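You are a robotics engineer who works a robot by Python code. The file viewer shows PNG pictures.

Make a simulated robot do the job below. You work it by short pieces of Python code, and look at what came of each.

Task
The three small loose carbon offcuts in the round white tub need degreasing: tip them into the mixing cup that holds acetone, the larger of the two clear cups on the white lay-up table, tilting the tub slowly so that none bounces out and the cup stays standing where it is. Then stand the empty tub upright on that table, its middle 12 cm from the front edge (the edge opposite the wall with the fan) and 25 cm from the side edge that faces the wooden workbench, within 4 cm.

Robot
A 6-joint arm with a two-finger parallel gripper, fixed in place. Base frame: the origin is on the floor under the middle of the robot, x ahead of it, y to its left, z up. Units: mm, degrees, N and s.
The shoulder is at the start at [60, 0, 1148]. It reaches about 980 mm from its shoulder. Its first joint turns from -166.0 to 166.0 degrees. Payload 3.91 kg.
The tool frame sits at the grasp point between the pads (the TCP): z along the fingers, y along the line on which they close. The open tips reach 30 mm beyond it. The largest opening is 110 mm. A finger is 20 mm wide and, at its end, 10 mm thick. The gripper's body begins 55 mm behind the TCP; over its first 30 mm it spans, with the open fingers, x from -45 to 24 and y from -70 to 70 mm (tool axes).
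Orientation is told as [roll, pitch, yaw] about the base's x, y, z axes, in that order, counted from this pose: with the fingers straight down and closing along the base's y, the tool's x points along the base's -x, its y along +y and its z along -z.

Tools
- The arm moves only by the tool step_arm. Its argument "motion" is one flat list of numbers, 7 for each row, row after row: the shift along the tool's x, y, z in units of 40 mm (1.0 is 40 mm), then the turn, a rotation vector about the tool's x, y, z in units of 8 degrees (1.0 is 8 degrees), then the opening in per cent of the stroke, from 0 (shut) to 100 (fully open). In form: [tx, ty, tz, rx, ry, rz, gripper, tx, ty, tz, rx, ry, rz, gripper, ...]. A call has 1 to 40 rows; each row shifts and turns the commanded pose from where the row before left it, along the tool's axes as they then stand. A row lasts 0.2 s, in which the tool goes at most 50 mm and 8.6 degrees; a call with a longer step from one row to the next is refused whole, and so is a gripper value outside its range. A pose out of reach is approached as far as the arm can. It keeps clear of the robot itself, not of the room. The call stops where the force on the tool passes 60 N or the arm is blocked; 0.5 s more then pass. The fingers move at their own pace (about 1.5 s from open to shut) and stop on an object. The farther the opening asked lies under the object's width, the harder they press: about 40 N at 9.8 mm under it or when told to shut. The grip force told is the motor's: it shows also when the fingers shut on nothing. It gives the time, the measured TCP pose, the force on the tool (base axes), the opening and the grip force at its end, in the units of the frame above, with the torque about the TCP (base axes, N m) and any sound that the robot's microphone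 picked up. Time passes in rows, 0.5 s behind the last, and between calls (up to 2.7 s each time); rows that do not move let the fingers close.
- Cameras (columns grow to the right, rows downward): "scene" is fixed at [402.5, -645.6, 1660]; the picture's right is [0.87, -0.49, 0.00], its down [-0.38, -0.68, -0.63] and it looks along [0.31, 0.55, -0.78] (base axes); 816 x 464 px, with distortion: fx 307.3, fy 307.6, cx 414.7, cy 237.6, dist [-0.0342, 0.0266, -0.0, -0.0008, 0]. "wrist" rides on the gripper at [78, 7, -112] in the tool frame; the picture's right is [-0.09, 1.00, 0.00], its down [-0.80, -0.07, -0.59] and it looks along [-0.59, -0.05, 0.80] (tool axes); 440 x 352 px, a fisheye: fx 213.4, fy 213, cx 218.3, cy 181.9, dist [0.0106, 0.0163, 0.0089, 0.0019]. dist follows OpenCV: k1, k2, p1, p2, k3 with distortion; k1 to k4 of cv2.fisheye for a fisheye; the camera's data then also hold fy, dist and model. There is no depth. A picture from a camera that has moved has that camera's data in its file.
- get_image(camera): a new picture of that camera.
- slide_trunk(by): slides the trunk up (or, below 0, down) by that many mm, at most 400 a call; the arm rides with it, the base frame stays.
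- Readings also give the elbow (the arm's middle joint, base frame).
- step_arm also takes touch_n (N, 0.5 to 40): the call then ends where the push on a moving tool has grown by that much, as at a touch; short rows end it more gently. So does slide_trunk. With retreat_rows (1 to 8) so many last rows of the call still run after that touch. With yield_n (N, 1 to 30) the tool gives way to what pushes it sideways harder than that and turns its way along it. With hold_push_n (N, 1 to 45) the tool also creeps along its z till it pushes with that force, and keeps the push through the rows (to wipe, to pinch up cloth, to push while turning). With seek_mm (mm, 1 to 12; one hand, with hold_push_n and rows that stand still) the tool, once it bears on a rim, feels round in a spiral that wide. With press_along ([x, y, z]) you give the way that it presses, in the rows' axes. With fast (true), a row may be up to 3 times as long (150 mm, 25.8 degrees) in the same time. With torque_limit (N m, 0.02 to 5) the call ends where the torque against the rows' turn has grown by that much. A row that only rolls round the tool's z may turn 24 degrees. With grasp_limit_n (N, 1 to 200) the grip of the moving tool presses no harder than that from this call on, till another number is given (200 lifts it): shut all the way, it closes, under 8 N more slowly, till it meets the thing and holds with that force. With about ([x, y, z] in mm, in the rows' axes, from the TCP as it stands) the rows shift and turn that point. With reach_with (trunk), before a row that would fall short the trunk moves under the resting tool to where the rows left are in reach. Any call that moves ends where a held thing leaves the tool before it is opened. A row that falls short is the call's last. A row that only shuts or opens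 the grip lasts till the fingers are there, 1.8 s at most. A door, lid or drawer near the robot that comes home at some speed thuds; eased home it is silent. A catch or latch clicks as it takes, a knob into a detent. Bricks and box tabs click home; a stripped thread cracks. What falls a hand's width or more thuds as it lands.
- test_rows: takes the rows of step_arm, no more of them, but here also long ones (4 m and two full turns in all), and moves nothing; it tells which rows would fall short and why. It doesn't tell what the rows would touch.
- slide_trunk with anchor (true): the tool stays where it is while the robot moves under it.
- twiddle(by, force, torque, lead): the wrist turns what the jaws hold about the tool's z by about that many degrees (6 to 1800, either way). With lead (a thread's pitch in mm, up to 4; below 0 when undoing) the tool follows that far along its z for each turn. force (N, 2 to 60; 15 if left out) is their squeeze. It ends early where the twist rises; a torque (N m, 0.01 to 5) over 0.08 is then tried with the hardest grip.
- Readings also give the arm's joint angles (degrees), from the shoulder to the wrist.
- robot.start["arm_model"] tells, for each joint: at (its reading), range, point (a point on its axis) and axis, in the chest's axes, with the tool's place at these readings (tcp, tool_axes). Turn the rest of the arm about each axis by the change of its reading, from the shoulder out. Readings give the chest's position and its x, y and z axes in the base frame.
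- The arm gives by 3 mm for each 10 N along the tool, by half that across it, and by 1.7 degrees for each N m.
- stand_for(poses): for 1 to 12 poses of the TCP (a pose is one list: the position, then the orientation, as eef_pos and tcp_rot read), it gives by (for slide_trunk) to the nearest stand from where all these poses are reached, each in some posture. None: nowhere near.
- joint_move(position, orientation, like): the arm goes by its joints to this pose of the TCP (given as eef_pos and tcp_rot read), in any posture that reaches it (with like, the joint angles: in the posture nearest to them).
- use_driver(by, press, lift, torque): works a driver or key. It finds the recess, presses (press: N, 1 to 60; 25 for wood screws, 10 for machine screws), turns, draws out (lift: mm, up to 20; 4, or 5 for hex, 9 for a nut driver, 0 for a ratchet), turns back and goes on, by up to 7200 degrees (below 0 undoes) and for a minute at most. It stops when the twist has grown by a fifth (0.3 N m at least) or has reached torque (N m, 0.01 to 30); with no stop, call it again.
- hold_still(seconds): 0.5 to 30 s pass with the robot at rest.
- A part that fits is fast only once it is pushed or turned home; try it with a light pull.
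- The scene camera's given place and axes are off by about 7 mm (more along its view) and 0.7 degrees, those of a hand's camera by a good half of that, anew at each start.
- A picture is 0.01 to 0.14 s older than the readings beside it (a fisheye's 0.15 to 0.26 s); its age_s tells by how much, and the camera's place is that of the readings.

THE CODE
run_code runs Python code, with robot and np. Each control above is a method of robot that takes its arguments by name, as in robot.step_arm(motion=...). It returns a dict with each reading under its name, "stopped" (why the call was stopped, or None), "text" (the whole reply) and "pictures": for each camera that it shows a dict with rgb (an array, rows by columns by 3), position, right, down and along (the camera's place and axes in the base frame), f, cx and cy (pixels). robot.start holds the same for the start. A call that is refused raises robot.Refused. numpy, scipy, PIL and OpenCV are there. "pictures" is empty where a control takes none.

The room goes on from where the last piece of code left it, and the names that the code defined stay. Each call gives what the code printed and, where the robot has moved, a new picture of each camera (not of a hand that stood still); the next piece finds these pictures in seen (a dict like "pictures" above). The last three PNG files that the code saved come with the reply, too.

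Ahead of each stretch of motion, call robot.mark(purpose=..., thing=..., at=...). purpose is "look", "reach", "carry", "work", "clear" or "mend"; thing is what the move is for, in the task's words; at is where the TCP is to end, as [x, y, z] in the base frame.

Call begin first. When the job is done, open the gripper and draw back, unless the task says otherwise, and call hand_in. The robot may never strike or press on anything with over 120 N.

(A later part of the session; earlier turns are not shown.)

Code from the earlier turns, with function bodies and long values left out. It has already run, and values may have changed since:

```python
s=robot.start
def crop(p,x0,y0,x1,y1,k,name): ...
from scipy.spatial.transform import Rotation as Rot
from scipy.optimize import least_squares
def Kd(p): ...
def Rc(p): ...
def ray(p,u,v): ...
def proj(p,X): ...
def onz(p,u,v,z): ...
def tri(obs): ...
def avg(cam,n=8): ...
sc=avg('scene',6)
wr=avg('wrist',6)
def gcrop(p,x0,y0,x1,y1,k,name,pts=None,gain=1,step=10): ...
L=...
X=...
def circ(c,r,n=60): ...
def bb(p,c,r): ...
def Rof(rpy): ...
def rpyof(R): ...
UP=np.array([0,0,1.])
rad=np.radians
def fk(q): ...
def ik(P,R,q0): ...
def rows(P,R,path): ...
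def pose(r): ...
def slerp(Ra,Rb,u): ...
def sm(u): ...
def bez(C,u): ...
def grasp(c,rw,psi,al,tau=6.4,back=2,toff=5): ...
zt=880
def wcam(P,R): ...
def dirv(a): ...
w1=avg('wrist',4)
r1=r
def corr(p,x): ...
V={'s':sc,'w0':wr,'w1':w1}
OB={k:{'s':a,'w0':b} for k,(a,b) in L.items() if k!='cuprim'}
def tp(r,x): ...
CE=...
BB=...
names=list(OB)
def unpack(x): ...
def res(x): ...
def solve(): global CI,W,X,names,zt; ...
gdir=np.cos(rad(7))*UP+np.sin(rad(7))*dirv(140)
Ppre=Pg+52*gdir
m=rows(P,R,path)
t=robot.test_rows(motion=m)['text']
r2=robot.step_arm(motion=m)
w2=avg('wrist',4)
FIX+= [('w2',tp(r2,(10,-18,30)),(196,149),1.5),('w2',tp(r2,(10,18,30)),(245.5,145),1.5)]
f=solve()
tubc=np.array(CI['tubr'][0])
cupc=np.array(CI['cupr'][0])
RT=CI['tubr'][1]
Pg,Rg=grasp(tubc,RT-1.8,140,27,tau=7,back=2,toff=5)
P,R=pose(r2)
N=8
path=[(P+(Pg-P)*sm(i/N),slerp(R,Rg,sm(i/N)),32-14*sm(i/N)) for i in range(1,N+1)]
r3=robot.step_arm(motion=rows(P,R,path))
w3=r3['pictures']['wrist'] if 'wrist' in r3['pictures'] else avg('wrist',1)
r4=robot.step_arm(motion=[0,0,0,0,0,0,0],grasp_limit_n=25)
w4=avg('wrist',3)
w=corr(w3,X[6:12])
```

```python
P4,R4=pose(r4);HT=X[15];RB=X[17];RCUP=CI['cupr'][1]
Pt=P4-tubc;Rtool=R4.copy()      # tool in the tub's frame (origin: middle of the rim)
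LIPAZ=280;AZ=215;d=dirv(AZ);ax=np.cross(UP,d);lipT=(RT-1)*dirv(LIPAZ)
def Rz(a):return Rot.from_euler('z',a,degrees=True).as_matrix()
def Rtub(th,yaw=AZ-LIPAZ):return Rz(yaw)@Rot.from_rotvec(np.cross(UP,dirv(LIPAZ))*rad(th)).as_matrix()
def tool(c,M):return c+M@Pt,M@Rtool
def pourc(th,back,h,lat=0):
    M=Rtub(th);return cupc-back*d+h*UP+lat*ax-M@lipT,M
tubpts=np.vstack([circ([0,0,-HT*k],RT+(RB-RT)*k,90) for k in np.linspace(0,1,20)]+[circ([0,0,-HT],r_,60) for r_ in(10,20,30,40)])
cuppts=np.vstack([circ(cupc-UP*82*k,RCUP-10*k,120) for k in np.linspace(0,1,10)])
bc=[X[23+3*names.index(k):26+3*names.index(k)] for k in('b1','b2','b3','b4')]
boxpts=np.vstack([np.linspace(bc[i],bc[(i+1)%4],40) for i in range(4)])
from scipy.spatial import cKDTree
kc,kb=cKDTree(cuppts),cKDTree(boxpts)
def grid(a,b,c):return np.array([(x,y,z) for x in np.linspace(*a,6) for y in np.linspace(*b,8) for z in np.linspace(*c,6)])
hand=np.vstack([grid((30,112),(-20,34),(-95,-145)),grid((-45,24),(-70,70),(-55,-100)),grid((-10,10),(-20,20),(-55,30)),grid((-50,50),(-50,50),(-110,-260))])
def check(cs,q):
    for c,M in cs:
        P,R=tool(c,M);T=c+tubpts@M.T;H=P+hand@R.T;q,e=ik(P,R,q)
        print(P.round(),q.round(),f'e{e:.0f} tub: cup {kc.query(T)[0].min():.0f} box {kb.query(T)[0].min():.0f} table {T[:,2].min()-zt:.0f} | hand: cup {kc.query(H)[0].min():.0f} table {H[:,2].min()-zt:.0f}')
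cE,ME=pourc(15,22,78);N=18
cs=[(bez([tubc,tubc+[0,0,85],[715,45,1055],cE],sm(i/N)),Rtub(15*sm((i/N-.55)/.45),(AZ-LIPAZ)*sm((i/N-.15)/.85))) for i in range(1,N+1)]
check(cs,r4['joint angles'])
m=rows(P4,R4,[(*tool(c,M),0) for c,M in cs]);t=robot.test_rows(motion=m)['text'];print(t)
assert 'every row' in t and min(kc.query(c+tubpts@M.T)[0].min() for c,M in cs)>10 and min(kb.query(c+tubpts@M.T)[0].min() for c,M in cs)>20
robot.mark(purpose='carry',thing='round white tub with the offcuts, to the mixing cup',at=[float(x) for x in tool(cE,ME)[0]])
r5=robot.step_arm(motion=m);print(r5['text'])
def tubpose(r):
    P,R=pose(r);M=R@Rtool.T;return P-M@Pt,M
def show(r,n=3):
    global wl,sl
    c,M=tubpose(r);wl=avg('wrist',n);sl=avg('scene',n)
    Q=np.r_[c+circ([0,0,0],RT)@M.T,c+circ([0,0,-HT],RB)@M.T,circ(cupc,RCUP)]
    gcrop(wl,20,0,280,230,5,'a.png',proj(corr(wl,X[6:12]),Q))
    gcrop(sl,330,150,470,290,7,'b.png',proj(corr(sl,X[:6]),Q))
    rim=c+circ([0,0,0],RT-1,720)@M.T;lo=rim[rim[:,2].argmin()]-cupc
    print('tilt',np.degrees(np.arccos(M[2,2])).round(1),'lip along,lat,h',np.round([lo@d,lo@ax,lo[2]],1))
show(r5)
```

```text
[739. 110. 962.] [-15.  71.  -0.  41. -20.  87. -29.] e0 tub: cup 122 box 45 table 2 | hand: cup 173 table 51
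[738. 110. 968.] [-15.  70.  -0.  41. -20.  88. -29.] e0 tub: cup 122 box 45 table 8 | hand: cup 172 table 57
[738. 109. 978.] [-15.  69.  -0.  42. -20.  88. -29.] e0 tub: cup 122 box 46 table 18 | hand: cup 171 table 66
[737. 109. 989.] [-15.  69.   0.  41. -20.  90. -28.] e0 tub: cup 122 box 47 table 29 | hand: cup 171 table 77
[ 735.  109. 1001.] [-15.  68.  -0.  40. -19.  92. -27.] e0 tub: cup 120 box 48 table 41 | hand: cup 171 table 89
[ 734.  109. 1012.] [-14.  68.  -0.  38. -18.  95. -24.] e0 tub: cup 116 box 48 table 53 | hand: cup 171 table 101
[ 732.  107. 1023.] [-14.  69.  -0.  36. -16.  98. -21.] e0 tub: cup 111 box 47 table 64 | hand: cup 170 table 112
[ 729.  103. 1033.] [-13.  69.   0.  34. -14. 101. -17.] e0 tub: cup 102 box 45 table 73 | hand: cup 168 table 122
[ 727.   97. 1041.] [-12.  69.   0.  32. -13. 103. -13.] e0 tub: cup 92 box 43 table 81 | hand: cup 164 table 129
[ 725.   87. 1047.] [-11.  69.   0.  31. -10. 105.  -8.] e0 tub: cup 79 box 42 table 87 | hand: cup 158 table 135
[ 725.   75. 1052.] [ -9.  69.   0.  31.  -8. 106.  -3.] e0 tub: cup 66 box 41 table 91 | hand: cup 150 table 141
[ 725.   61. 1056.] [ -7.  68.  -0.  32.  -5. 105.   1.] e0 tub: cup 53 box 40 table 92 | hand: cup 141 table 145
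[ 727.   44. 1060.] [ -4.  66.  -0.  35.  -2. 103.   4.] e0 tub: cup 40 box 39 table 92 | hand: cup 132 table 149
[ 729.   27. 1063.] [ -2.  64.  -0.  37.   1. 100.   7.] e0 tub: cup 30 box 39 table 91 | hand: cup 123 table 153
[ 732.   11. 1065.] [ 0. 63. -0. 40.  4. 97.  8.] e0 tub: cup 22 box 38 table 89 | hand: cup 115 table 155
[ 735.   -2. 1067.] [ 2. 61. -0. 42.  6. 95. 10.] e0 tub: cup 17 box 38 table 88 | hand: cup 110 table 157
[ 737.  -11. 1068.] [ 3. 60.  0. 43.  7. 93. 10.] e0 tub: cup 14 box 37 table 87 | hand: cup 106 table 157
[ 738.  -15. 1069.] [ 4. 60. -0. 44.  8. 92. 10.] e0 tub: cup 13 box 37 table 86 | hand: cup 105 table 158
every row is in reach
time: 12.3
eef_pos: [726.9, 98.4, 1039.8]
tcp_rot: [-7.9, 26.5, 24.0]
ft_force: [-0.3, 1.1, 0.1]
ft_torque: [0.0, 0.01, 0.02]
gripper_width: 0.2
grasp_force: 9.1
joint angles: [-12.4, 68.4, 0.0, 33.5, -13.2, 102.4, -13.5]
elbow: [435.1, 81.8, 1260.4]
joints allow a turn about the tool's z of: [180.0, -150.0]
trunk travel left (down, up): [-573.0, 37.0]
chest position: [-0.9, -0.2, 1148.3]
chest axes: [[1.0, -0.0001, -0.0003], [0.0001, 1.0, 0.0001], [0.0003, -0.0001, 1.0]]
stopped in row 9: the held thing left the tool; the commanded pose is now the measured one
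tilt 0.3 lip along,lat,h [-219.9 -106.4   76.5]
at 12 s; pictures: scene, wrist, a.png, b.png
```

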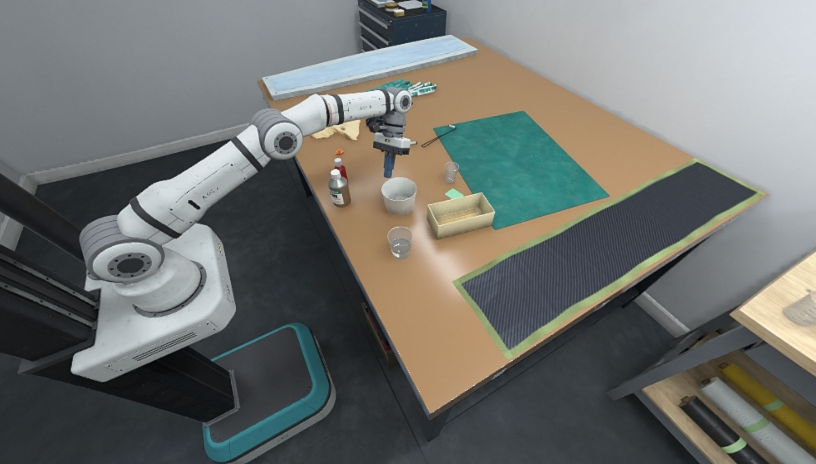

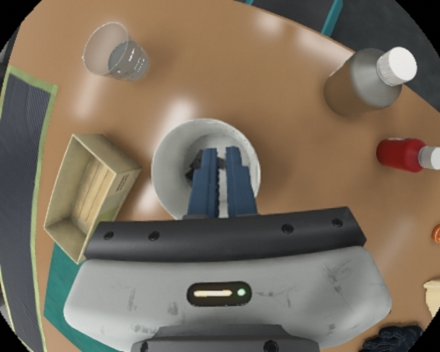

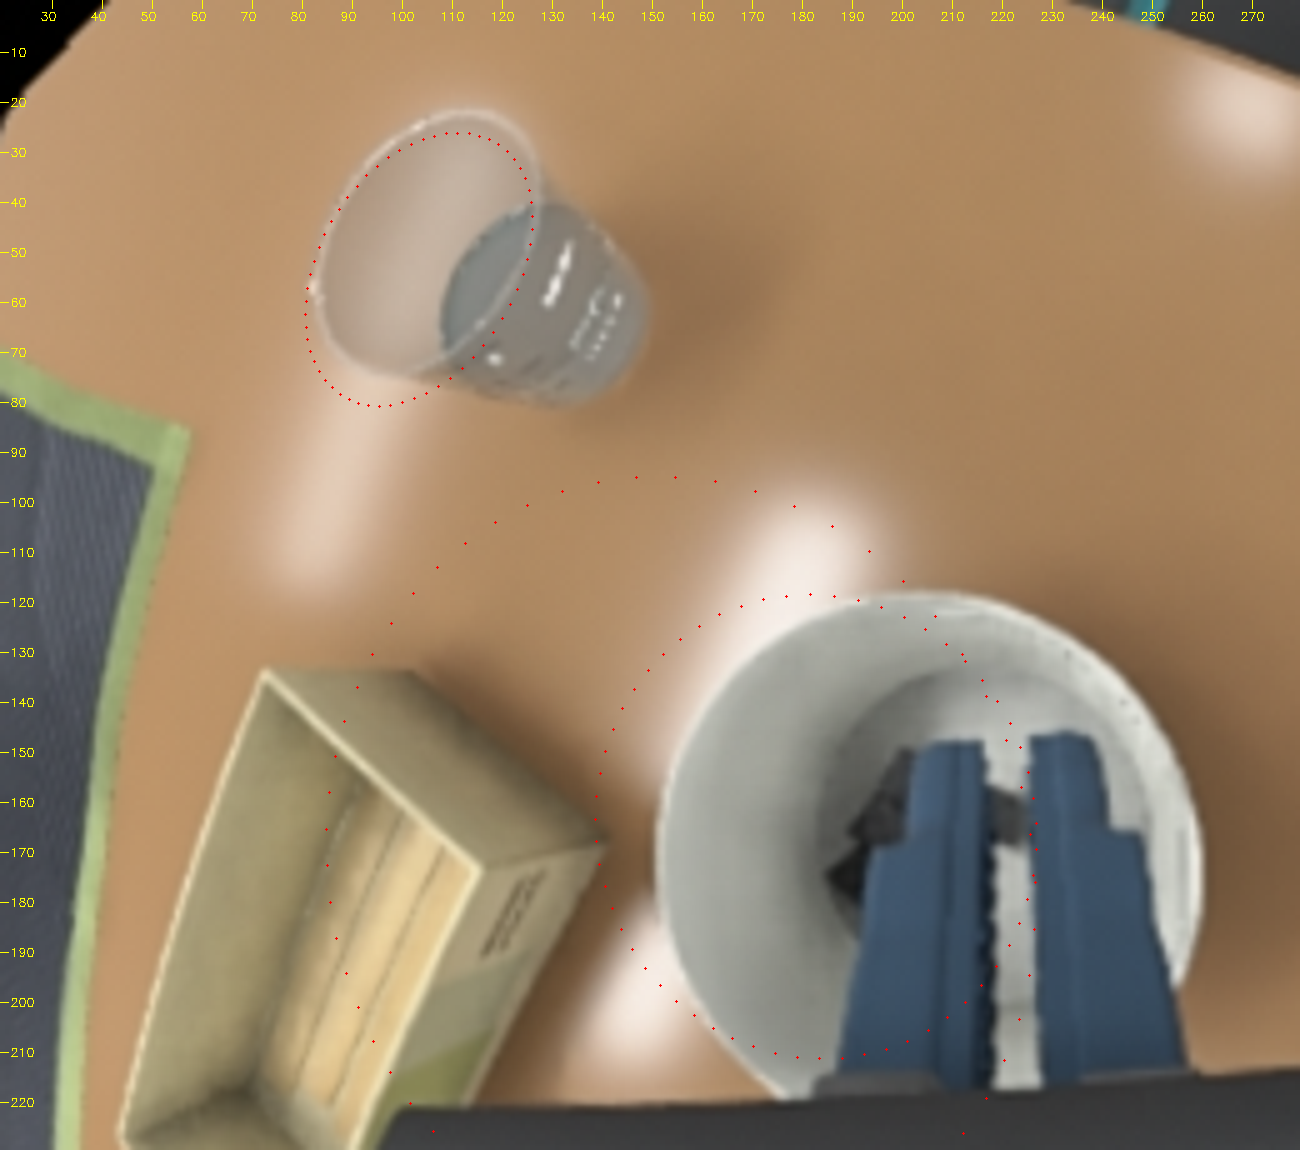

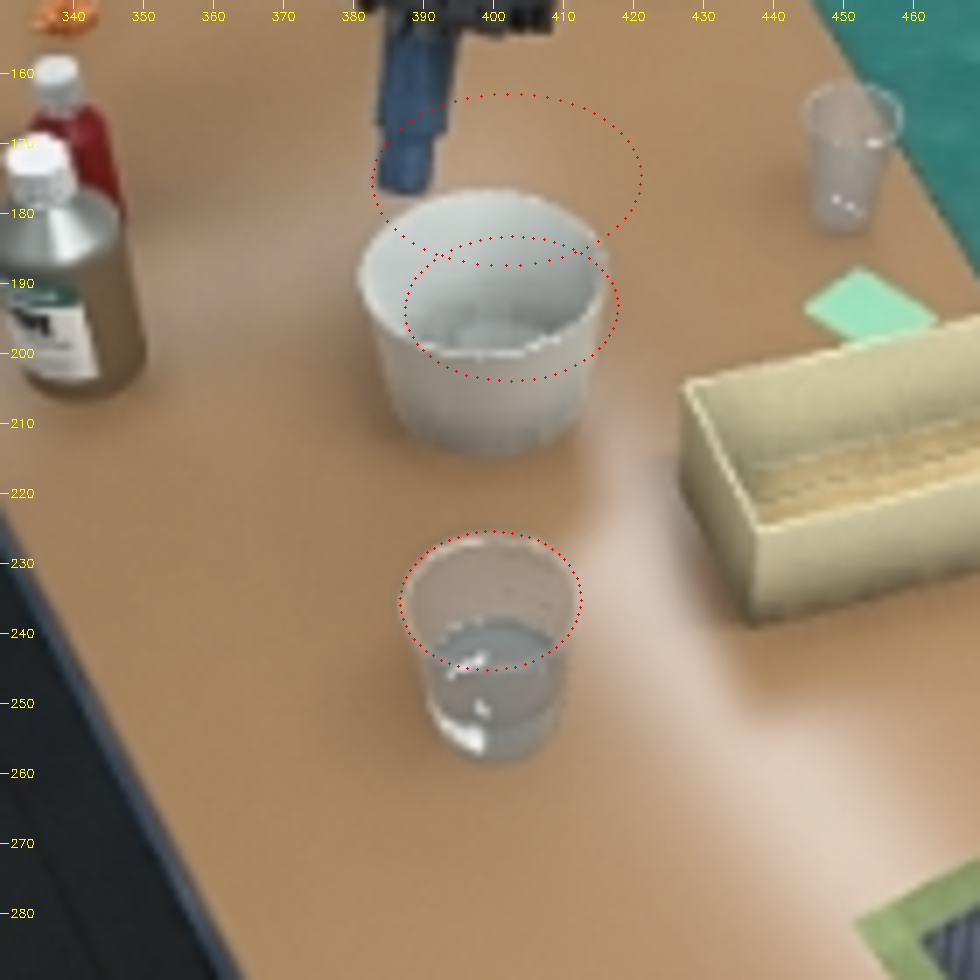

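```python
g=robot.get_image(camera='wrist');print(g['text']);print({k:v for k,v in g['pictures']['wrist'].items() if k!='rgb'});print({k:v for k,v in wl.items() if k!='rgb'})
w5=avg('wrist',4);s5=avg('scene',4)
gcrop(w5,60,0,290,230,5,'a.png',proj(corr(w5,X[6:12]),circ(cupc,RCUP)))
gcrop(w5,170,125,270,225,9,'b.png');gcrop(w4,170,125,270,225,9,'c.png')
```

```text
taken
{'position': array([ 699.5,  111.2, 1172.1]), 'right': array([-0.3857,  0.9084, -0.1617]), 'down': array([0.8941, 0.4112, 0.1776]), 'along': array([ 0.2278, -0.0761, -0.9707]), 'f': 213.4, 'cx': 218.3, 'cy': 181.9, 'fy': 213.0, 'dist': array([0.0106, 0.0163, 0.0089, 0.0019]), 'model': 'fisheye', 'age_s': 0.2}
{'position': array([ 699.5,  111.2, 1172.1]), 'right': array([-0.3857,  0.9084, -0.1617]), 'down': array([0.8941, 0.4112, 0.1776]), 'along': array([ 0.2278, -0.0761, -0.9707]), 'f': 213.4, 'cx': 218.3, 'cy': 181.9, 'fy': 213.0, 'dist': array([0.0106, 0.0163, 0.0089, 0.0019]), 'model': 'fisheye', 'age_s': 0.2}
at 12 s; pictures: a.png, b.png, c.png
```

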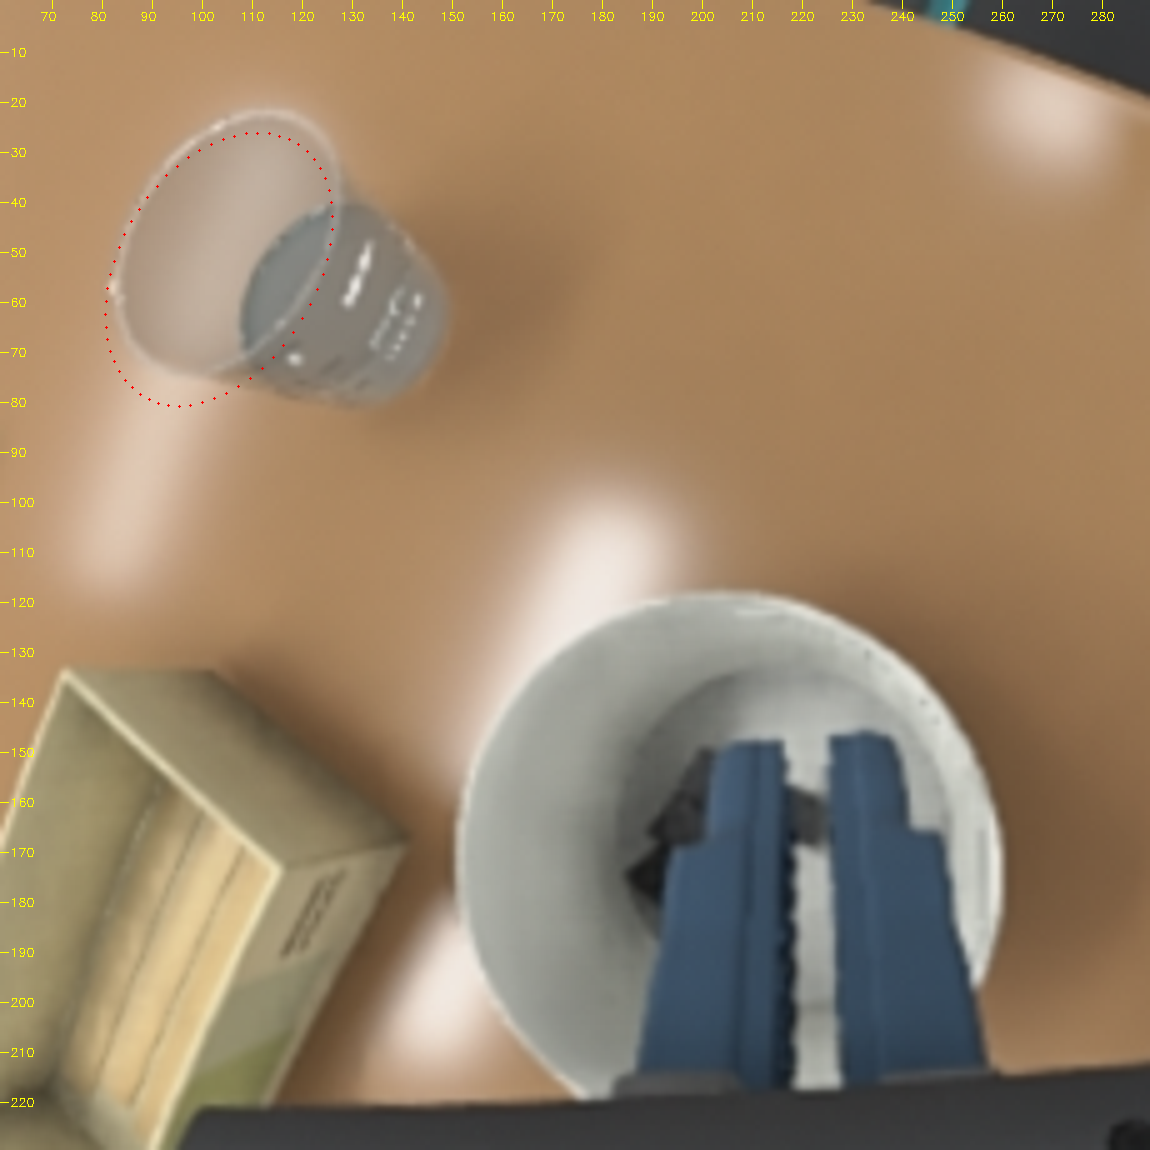

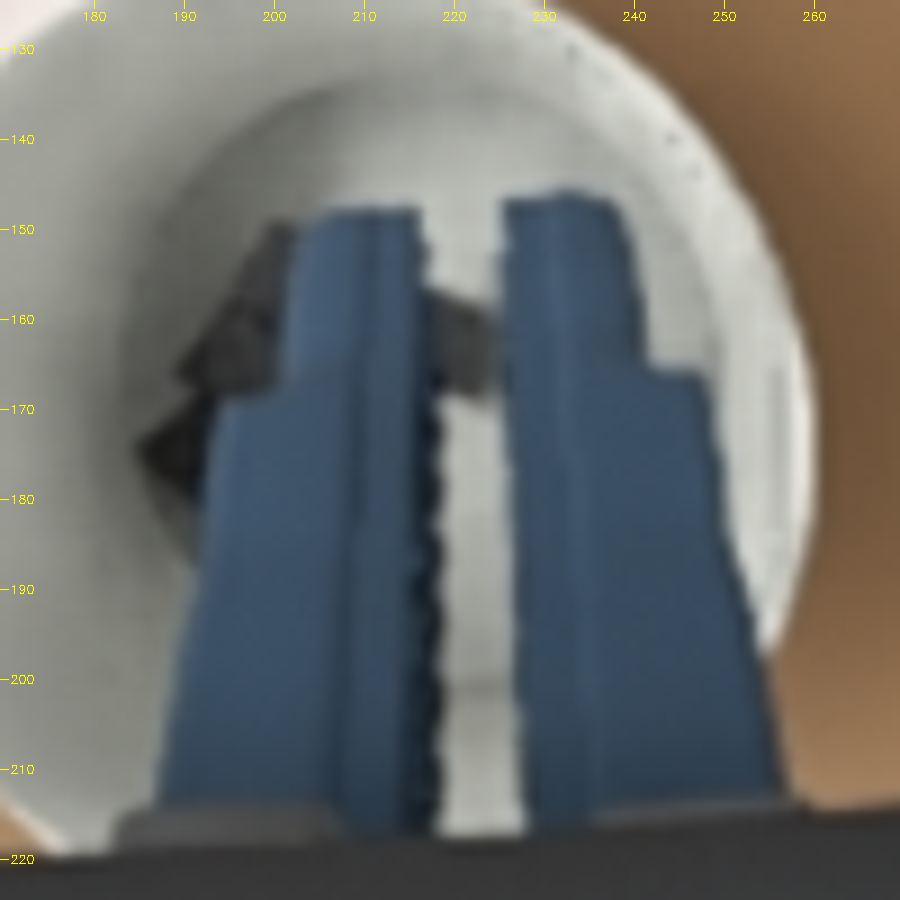

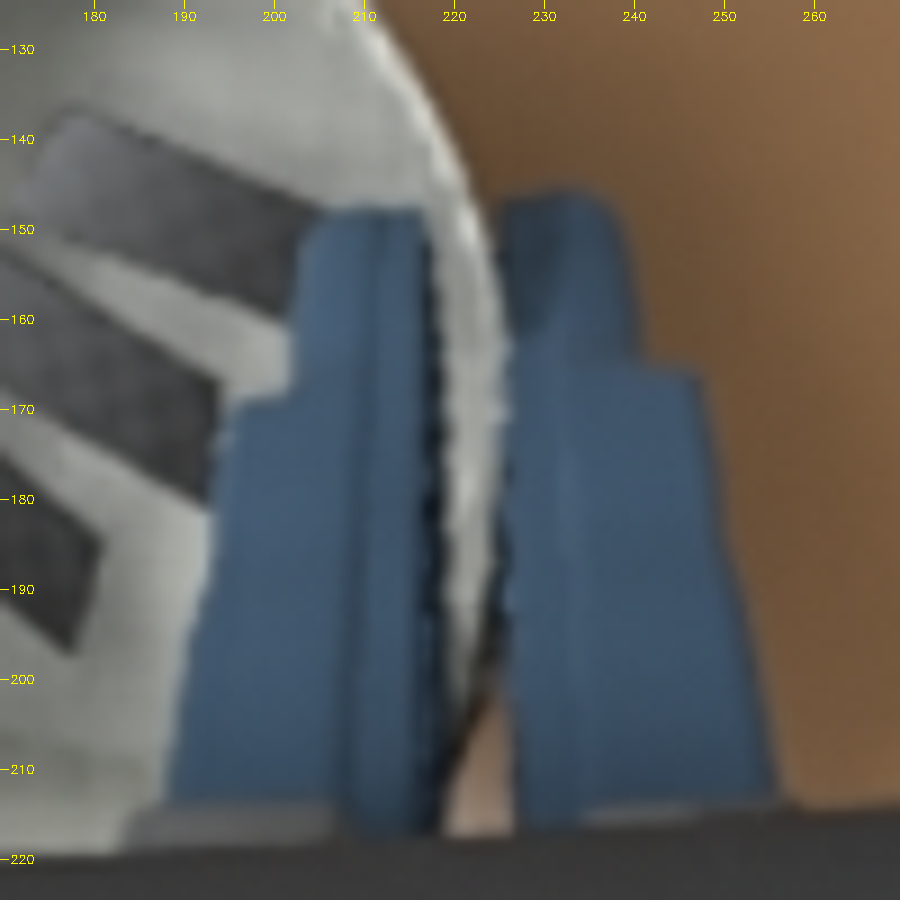

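```python
Ws=corr(s5,X[:6])
ff=least_squares(lambda x:np.r_[bb(Ws,[x[0],x[1],zt+HT],RT)-[380.9,416.2,176.6,200.4],bb(Ws,[x[0],x[1],zt],RB)[3]-214.7],[750,70]);print(ff.x,ff.fun)
tubc=np.array([*ff.x,zt+HT])
Pg,Rg=grasp(tubc,RT-2.2,140,25,tau=7,back=-4,toff=3);Ppre=Pg+52*gdir
P,R=pose(r5);N=8
path=[(P+(Ppre-P)*sm(i/N),slerp(R,Rg,sm(i/N)),32) for i in range(1,N+1)]
robot.mark(purpose='mend',thing='round white tub, grip anew after it slipped',at=[float(x) for x in Pg])
r6=robot.step_arm(motion=rows(P,R,path),grasp_limit_n=200);print(r6['text'],Ppre)
w6=avg('wrist',4);w=corr(w6,X[6:12])
gcrop(w6,70,0,290,230,5,'a.png',np.r_[proj(w,circ(tubc,RT)),proj(w,circ(tubc-UP*HT,RB)),proj(w,circ(cupc,RCUP))])
```

```text
[750.64262661  76.79758041] [-0.10428515  0.10459275 -0.03309871 -0.04142292  0.06047592]
time: 14.2
eef_pos: [703.1, 120.9, 1002.8]
tcp_rot: [-7.7, 24.9, 46.7]
ft_force: [0.5, -0.6, -0.8]
ft_torque: [0.03, -0.01, -0.04]
gripper_width: 35.4
grasp_force: 0.1
joint angles: [-16.5, 59.0, 0.0, 57.8, -19.2, 81.7, -26.0]
elbow: [409.7, 105.0, 1322.4]
joints allow a turn about the tool's z of: [190.0, -140.0]
trunk travel left (down, up): [-573.0, 37.0]
chest position: [-0.8, 0.2, 1148.3]
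chest axes: [[1.0, -0.0001, -0.0003], [0.0001, 1.0, -0.0003], [0.0003, 0.0003, 1.0]] [ 702.1319016   119.2123779  1004.51711137]
at 14 s; pictures: scene, wrist, a.png
```

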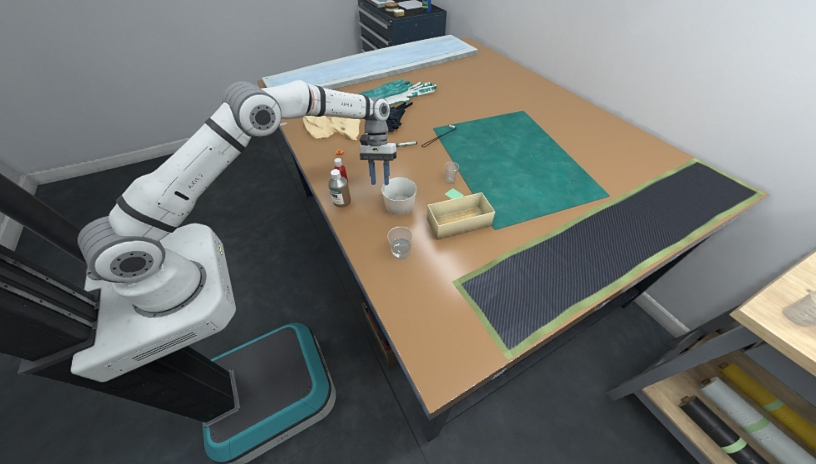

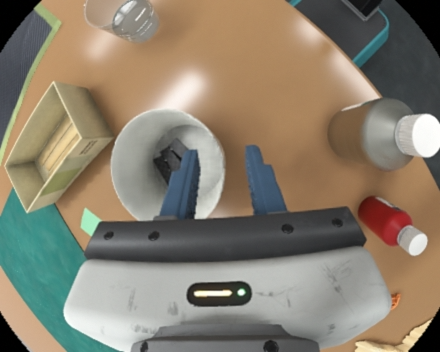

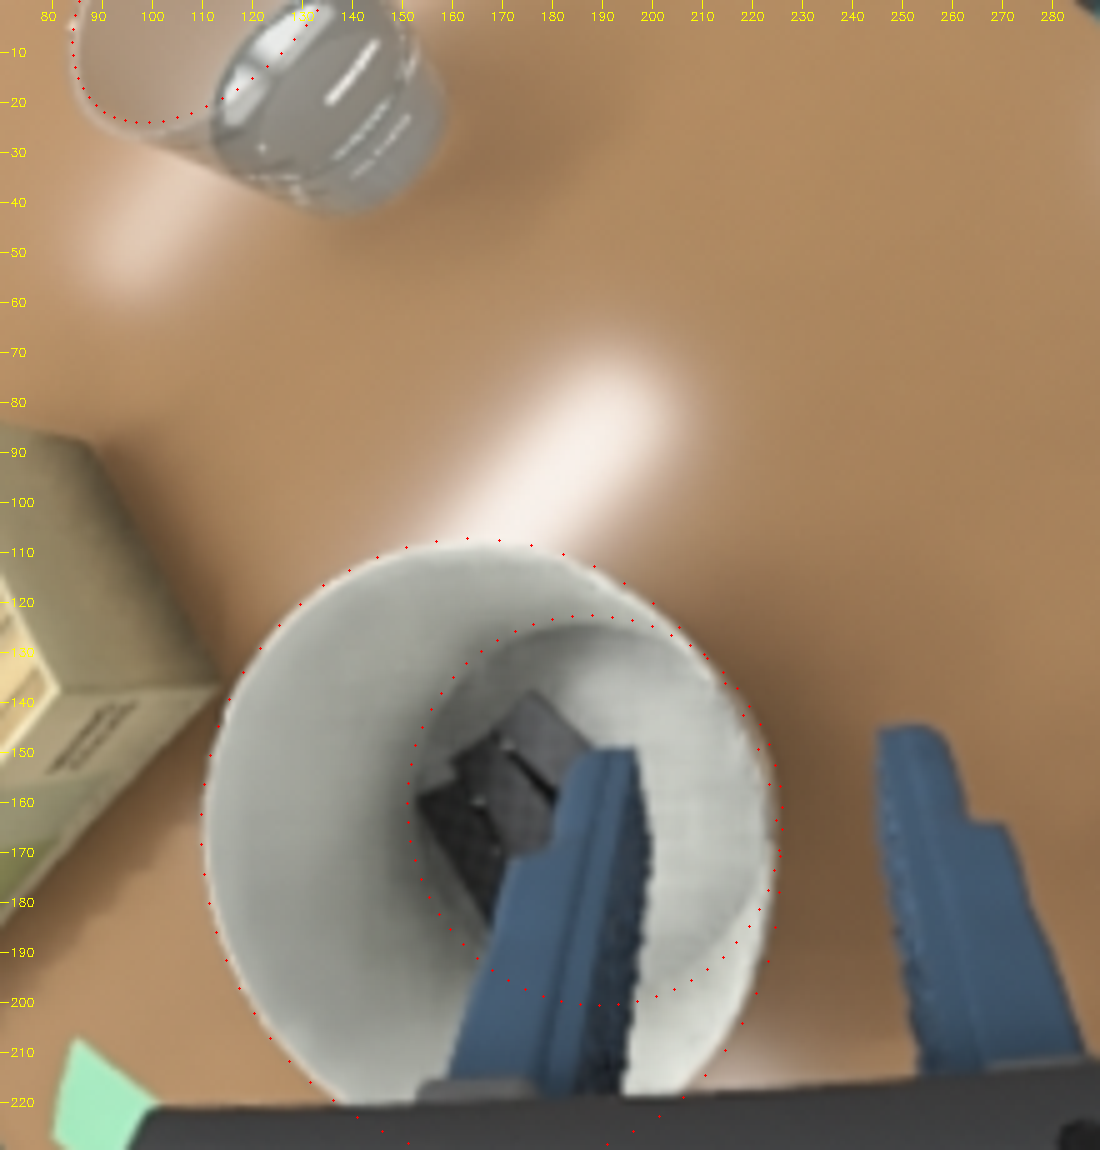

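```python
tubc=tubc+np.array([0,-0.7,0])
Pg,Rg=grasp(tubc,RT-2.4,140,25,tau=7,back=-6,toff=3)
P,R=pose(r6);N=8
path=[(P+(Pg-P)*sm(i/N),slerp(R,Rg,sm(i/N)),32-14*sm(i/N)) for i in range(1,N+1)]
r7=robot.step_arm(motion=rows(P,R,path)+[0,0,0,0,0,0,18, 0,0,0,0,0,0,0]);print(r7['text'],Pg)
w7=avg('wrist',3);w=corr(w7,X[6:12])
gcrop(w7,20,0,280,230,5,'c.png',np.r_[proj(w,circ(tubc,RT)),proj(w,circ(tubc-UP*HT,RB))])
assert r7['stopped'] is None and np.linalg.norm(r7['ft_force'])<6 and r7['gripper_width']>2
P4,R4=pose(r7);Pt=P4-tubc;Rtool=R4.copy()
r8=robot.step_arm(motion=rows(P4,R4,[(P4+UP*15*sm(i/5),R4,0) for i in range(1,6)]));print(r8['text'])
show(r8)
```

```text
time: 16.6
eef_pos: [705.5, 113.1, 951.8]
tcp_rot: [-7.4, 24.5, 46.8]
ft_force: [0.1, 0.1, 0.7]
mean force: [-0.13, -0.13, 0.18]
ft_torque: [-0.01, 0.02, 0.0]
gripper_width: 5.0
grasp_force: 39.5
joint angles: [-15.7, 63.1, 0.0, 57.9, -19.3, 77.3, -25.4]
elbow: [422.4, 100.1, 1294.1]
joints allow a turn about the tool's z of: [190.0, -140.0]
trunk travel left (down, up): [-573.0, 37.0]
chest position: [-0.8, 0.0, 1148.3]
chest axes: [[1.0, -0.0001, -0.0003], [0.0001, 1.0, -0.0001], [0.0003, 0.0001, 1.0]] [706.76560521 113.52086099 951.10560687]
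time: 18.0
eef_pos: [706.4, 113.9, 966.5]
tcp_rot: [-7.4, 24.5, 46.8]
ft_force: [0.2, -0.1, -0.8]
ft_torque: [-0.02, 0.05, -0.01]
gripper_width: 5.0
grasp_force: 40.0
joint angles: [-15.8, 61.9, 0.0, 57.8, -19.2, 78.6, -25.8]
elbow: [418.8, 101.7, 1302.5]
joints allow a turn about the tool's z of: [190.0, -140.0]
trunk travel left (down, up): [-573.0, 37.0]
chest position: [-1.0, -0.1, 1148.3]
chest axes: [[1.0, -0.0001, -0.0001], [0.0001, 1.0, 0.0], [0.0001, 0.0, 1.0]]
tilt 0.0 lip along,lat,h [-237.1  -66.4   11.3]
at 18 s; pictures: scene, wrist, c.png, a.png, b.png
```

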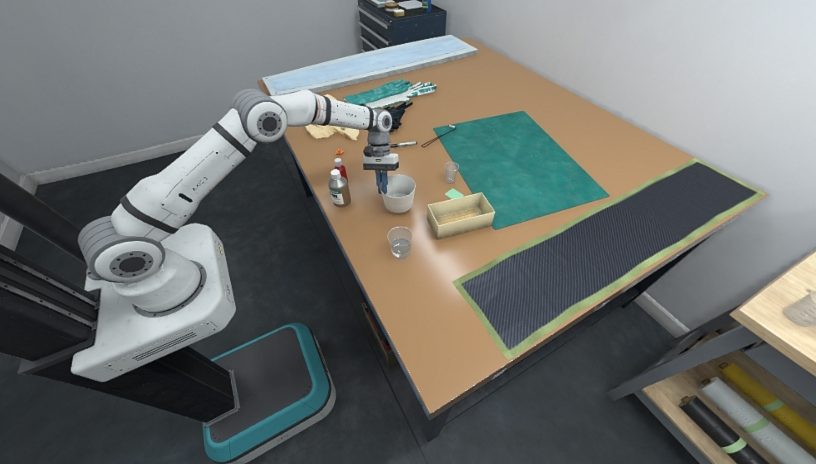

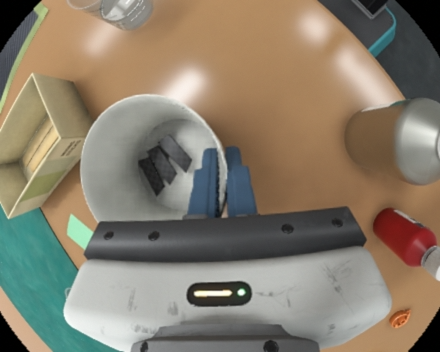

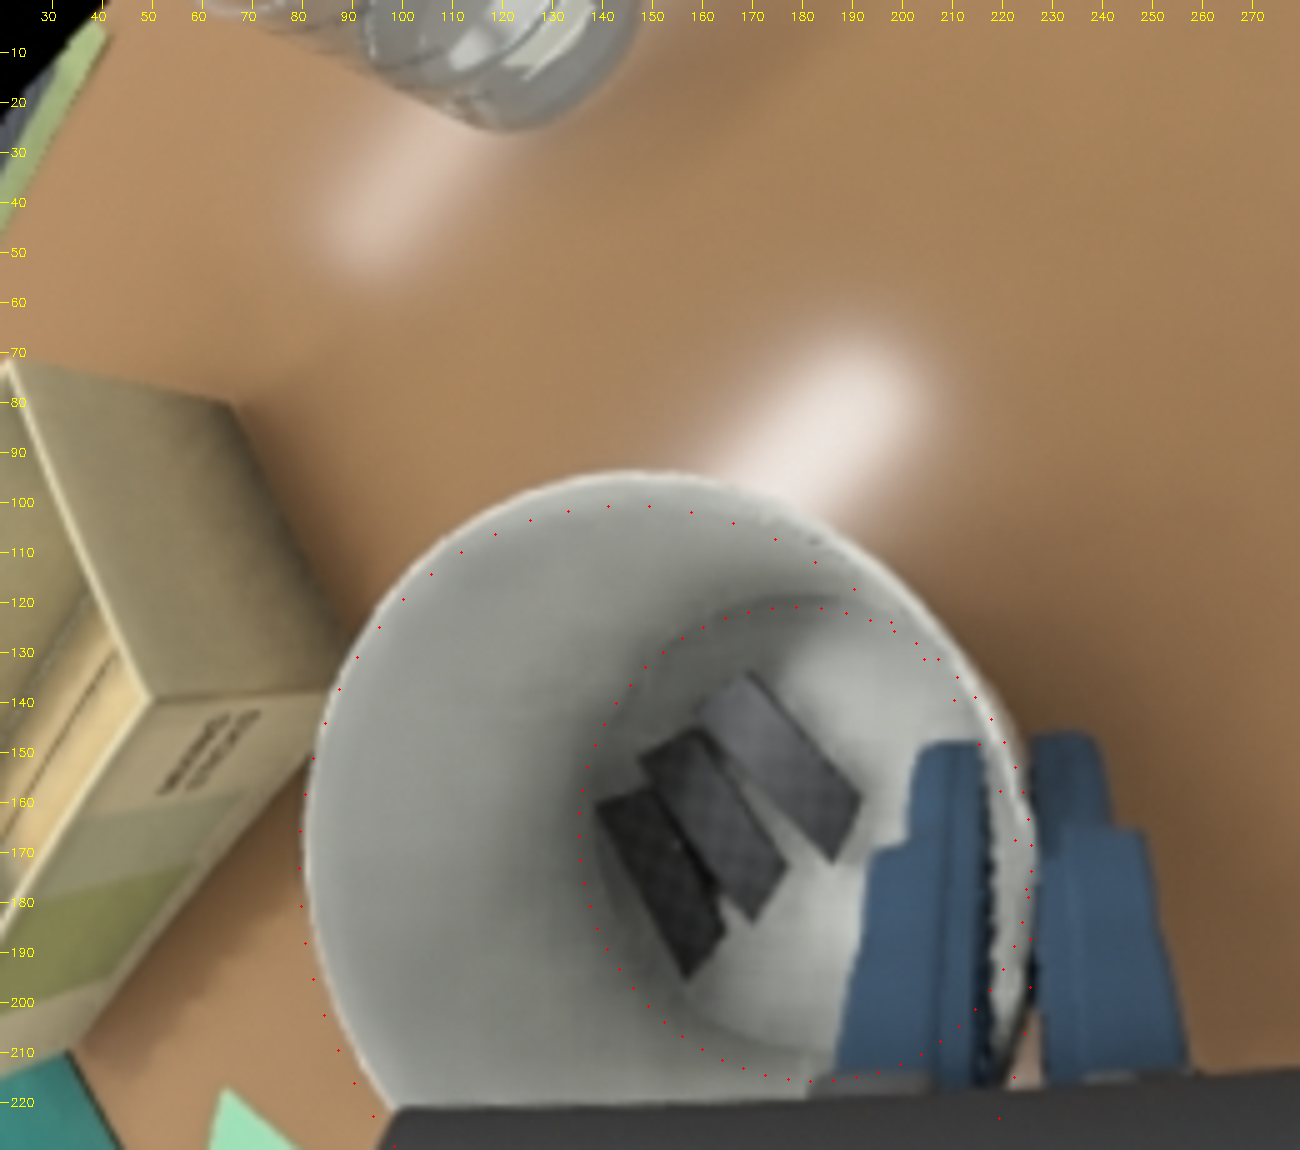

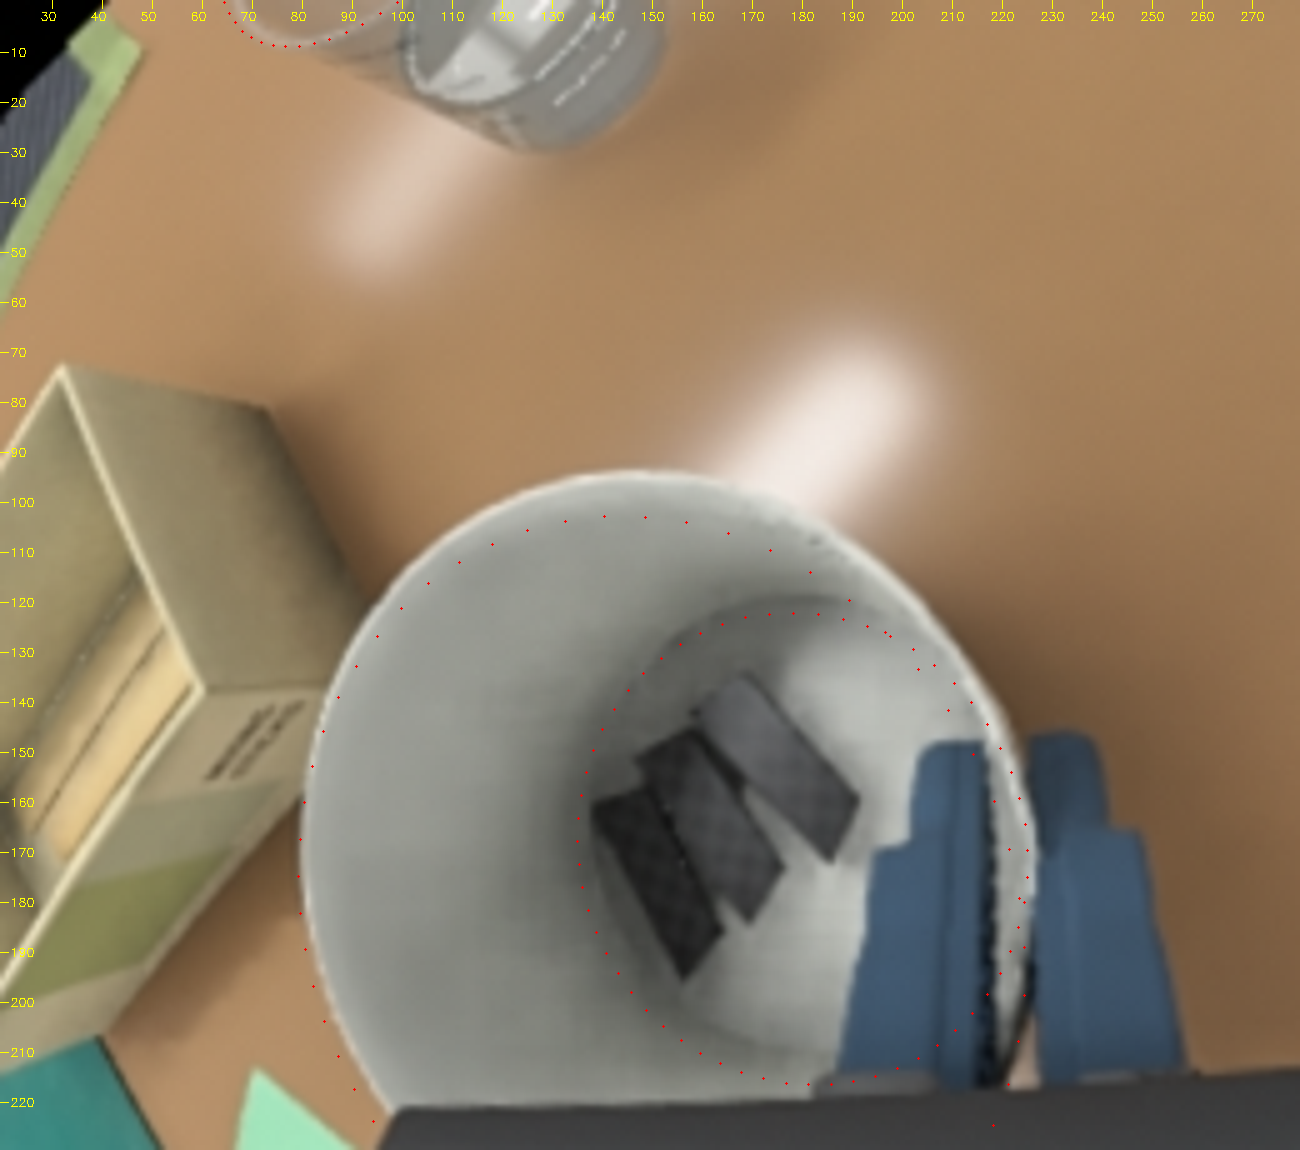

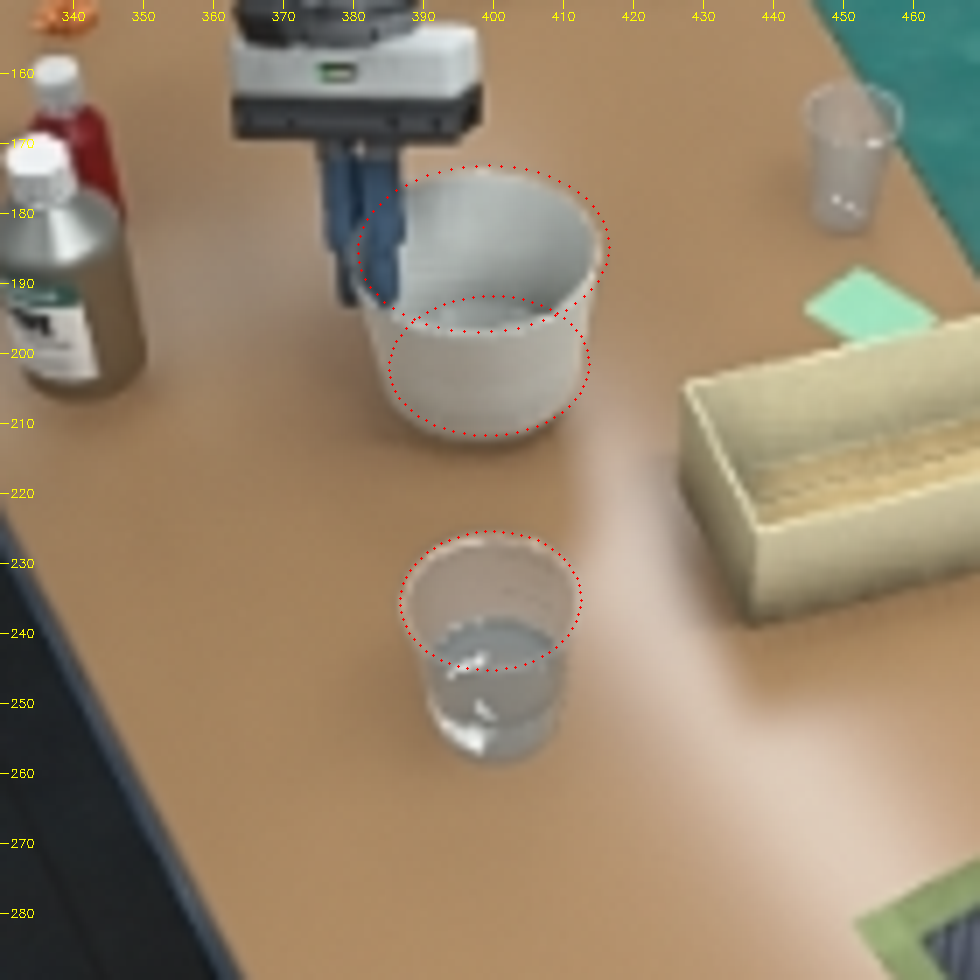

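```python
from scipy.ndimage import map_coordinates,gaussian_filter
w8=wl
r9=robot.hold_still(seconds=2);print(r9['text'])
w9=avg('wrist',3)
def edges(p,Q,mask,span=12):
    a=p['rgb'].astype(float);b=gaussian_filter(a[...,2],.6)
    q=proj(corr(p,X[6:12]),Q);tn=np.roll(q,-1,0)-np.roll(q,1,0);nn=np.c_[tn[:,1],-tn[:,0]];nn/=np.linalg.norm(nn,axis=1)[:,None]
    if ((q-q.mean(0))*nn).sum()<0: nn=-nn
    out=[];ts=np.arange(-span,span,.25)
    for u,n in zip(q,nn):
        if not mask(u):continue
        l=u+ts[:,None]*n;v=map_coordinates(b,[l[:,1],l[:,0]],order=3,prefilter=False);out.append(l[np.gradient(v).argmin()])
    return np.array(out)
def fitrim(p,r,free=False):
    c,M=tubpose(r);E=edges(p,c+circ([0,0,0],RT,90)@M.T,lambda u:u[1]<208 and not(u[0]>190 and u[1]>142));w=corr(p,X[6:12])
    rs=np.array([ray(w,*e) for e in E])
    def f(x):
        cc=c+M@x[:3];n=M@Rot.from_rotvec([*rad(x[3:5]),0]).apply(UP)
        Y=w['position']+rs*(((cc-w['position'])@n)/(rs@n))[:,None]
        return np.r_[(np.linalg.norm(Y-cc,axis=1)-RT)/.5,x[2]/1.5,x[3:]/1.5]
    o=least_squares(f,np.zeros(5),loss='soft_l1');return o.x,np.median(np.abs(o.fun))
for p,r in((w7,r7),(w8,r8),(w9,r9)):print(fitrim(p,r))
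a=np.abs(w9['rgb'].astype(int)-w8['rgb'])*4
gcrop({'rgb':a.clip(0,255).astype(np.uint8)},20,0,280,230,3,'a.png')
c,M=tubpose(r9);w=corr(w9,X[6:12]);c=c+fitrim(w9,r9)[0][:3]
for st in ([(169,134),(158,142),(186,172),(192,159)],[(159,145),(146.5,151.5),(169.5,184.5),(177,173)],[(149,157),(137.5,160.5),(156.5,196),(164.5,185.5)]):
    print([(onz(w,u,v,c[2]-HT+4)-c)[:2].round() for u,v in st])
```

```text
time: 20.0
eef_pos: [706.5, 113.9, 966.2]
tcp_rot: [-7.4, 24.5, 46.8]
ft_force: [-0.3, 0.6, -0.6]
mean force: [0.03, 0.09, -0.56]
ft_torque: [0.0, 0.04, 0.01]
gripper_width: 5.2
grasp_force: 39.8
joint angles: [-15.8, 61.9, 0.0, 57.8, -19.2, 78.6, -25.8]
elbow: [418.8, 101.7, 1302.5]
trunk travel left (down, up): [-573.0, 37.0]
chest position: [-0.9, -0.1, 1148.3]
chest axes: [[1.0, 0.0, -0.0003], [0.0, 1.0, -0.0001], [0.0003, 0.0001, 1.0]]
(array([-4.61885991, -2.25996631,  0.34334199,  0.50047871,  0.01093967]), np.float64(0.20392168332301708))
(array([-6.2450875 , -1.76380277,  2.29828114,  0.08063194,  0.53415913]), np.float64(0.14653064640917535))
(array([-6.21578726, -1.6185219 ,  2.53986287,  0.0647644 ,  0.73470814]), np.float64(0.20143866301960145))
[array([-18., -30.]), array([ -3., -33.]), array([-3., 10.]), array([-17.,   5.])]
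[array([ -2., -30.]), array([ 13., -36.]), array([20.,  6.]), array([5., 4.])]
[array([ 15., -30.]), array([ 28., -37.]), array([41.,  5.]), array([25.,  3.])]
at 20 s; pictures: scene, wrist, a.png
```

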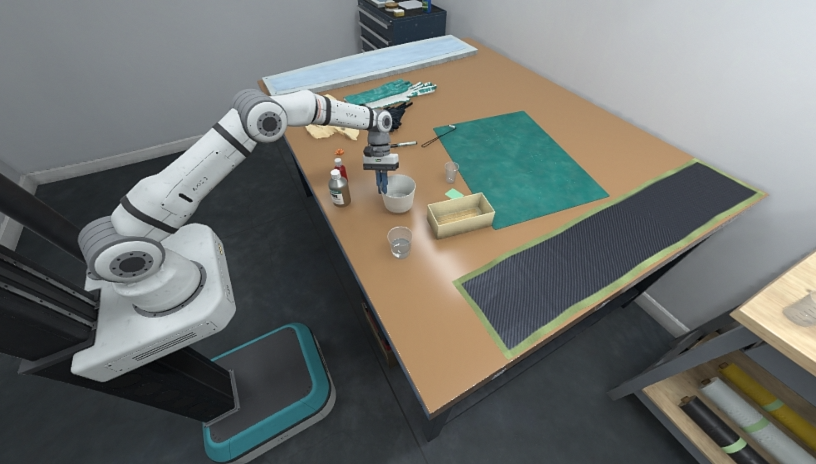

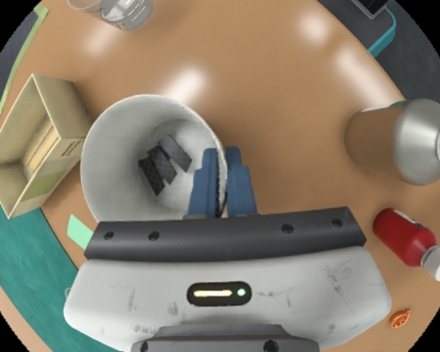

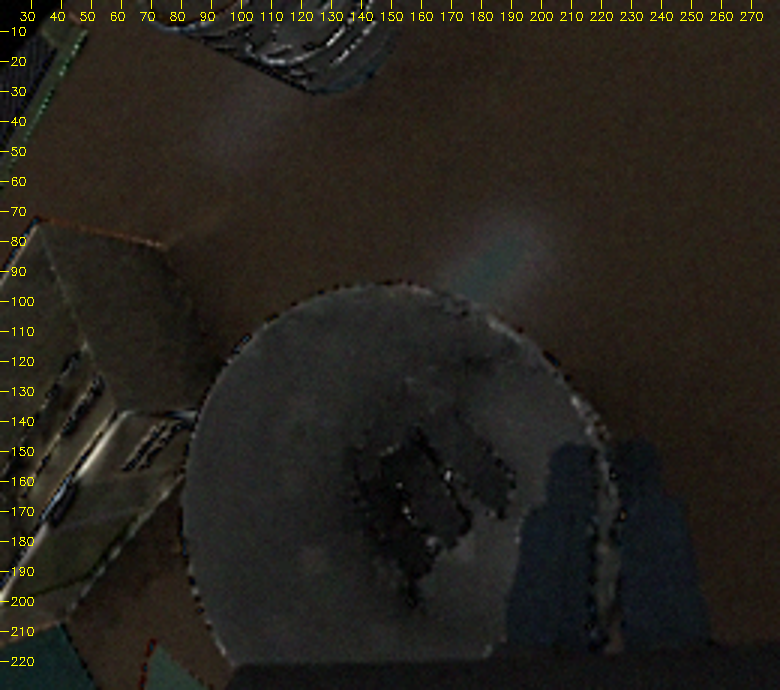

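```python
for p,r in((s['pictures']['wrist'],s),(w1,r1),(w2,r2),(w7,r7),(w8,r8),(w9,r9)):
    P,R=pose(r);print((R.T@(p['position']-P)).round(1),(R.T@p['along']).round(4),(R.T@p['right']).round(4))
x=np.mean([fitrim(p,r)[0] for p,r in((w7,r7),(w8,r8),(w9,r9))],0);print(x)
Pt=Pt-x[:3]
def setpour(la,az):
    global LIPAZ,AZ,d,ax,lipT
    LIPAZ=la;AZ=az;d=dirv(AZ);ax=np.cross(UP,d);lipT=(RT-1)*dirv(LIPAZ)
for la,az in((275,215),(280,212),(285,208)):
    setpour(la,az);print(la,az)
    check([pourc(th,14,12) for th in(90,110,125,135)],[20,50,0,80,60,90,-60.])
```

```text
[  78.8    8.  -111.7] [-0.5909 -0.0542  0.8049] [-0.0891  0.9961  0.0017]
[  76.7    7.8 -112.4] [-0.5918 -0.0512  0.8046] [-0.0888  0.996  -0.0019]
[  78.5    6.9 -112.8] [-0.5917 -0.0529  0.8044] [-0.089   0.996  -0.0001]
[  77.9    6.7 -112. ] [-0.5917 -0.0519  0.8044] [-0.0878  0.9962 -0.0003]
[  79.4    7.7 -111.9] [-0.593  -0.0527  0.8035] [-0.0884  0.9961  0.0001]
[  79.4    7.7 -112. ] [-0.5925 -0.0525  0.8038] [-0.0884  0.9961 -0.0001]
[-5.69324489 -1.88076366  1.727162    0.21529168  0.42660232]
275 215
[ 654.  -71. 1074.] [ 24.  37.  -0. 111.  97.  60. -96.] e0 tub: cup 14 box 58 table 93 | hand: cup 71 table 149
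[ 624.  -89. 1070.] [  29.   44.   -0.  115.  107.   81. -115.] e0 tub: cup 19 box 83 table 93 | hand: cup 53 table 102
[ 603. -101. 1059.] [  31.   52.    0.  114.  108.   98. -125.] e0 tub: cup 18 box 98 table 93 | hand: cup 40 table 55
[ 590. -108. 1049.] [  31.   58.   -0.  112.  109.  109. -131.] e0 tub: cup 18 box 104 table 93 | hand: cup 34 table 8
280 212
[ 654.  -76. 1077.] [ 25.  40.   0. 106.  89.  65. -89.] e0 tub: cup 14 box 60 table 93 | hand: cup 70 table 152
[ 624.  -97. 1073.] [  30.   46.   -0.  110.   99.   85. -107.] e0 tub: cup 19 box 84 table 93 | hand: cup 52 table 108
[ 604. -111. 1062.] [  32.   54.    0.  109.  101.  100. -117.] e0 tub: cup 18 box 97 table 93 | hand: cup 40 table 55
[ 592. -120. 1051.] [  33.   59.   -0.  106.  102.  111. -122.] e0 tub: cup 18 box 103 table 93 | hand: cup 34 table 6
285 208
[ 654.  -81. 1079.] [ 26.  42.  -0. 101.  83.  71. -81.] e0 tub: cup 14 box 62 table 93 | hand: cup 70 table 151
[ 626. -105. 1075.] [ 31.  49.  -0. 104.  92.  89. -99.] e0 tub: cup 18 box 86 table 93 | hand: cup 52 table 115
[ 606. -122. 1064.] [  33.   56.   -0.  102.   95.  103. -108.] e0 tub: cup 18 box 97 table 93 | hand: cup 40 table 53
[ 595. -131. 1052.] [  34.   61.   -0.  100.   97.  113. -113.] e0 tub: cup 17 box 101 table 93 | hand: cup 34 table 4
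at 20 s; pictures: none, as the robot has not moved
```

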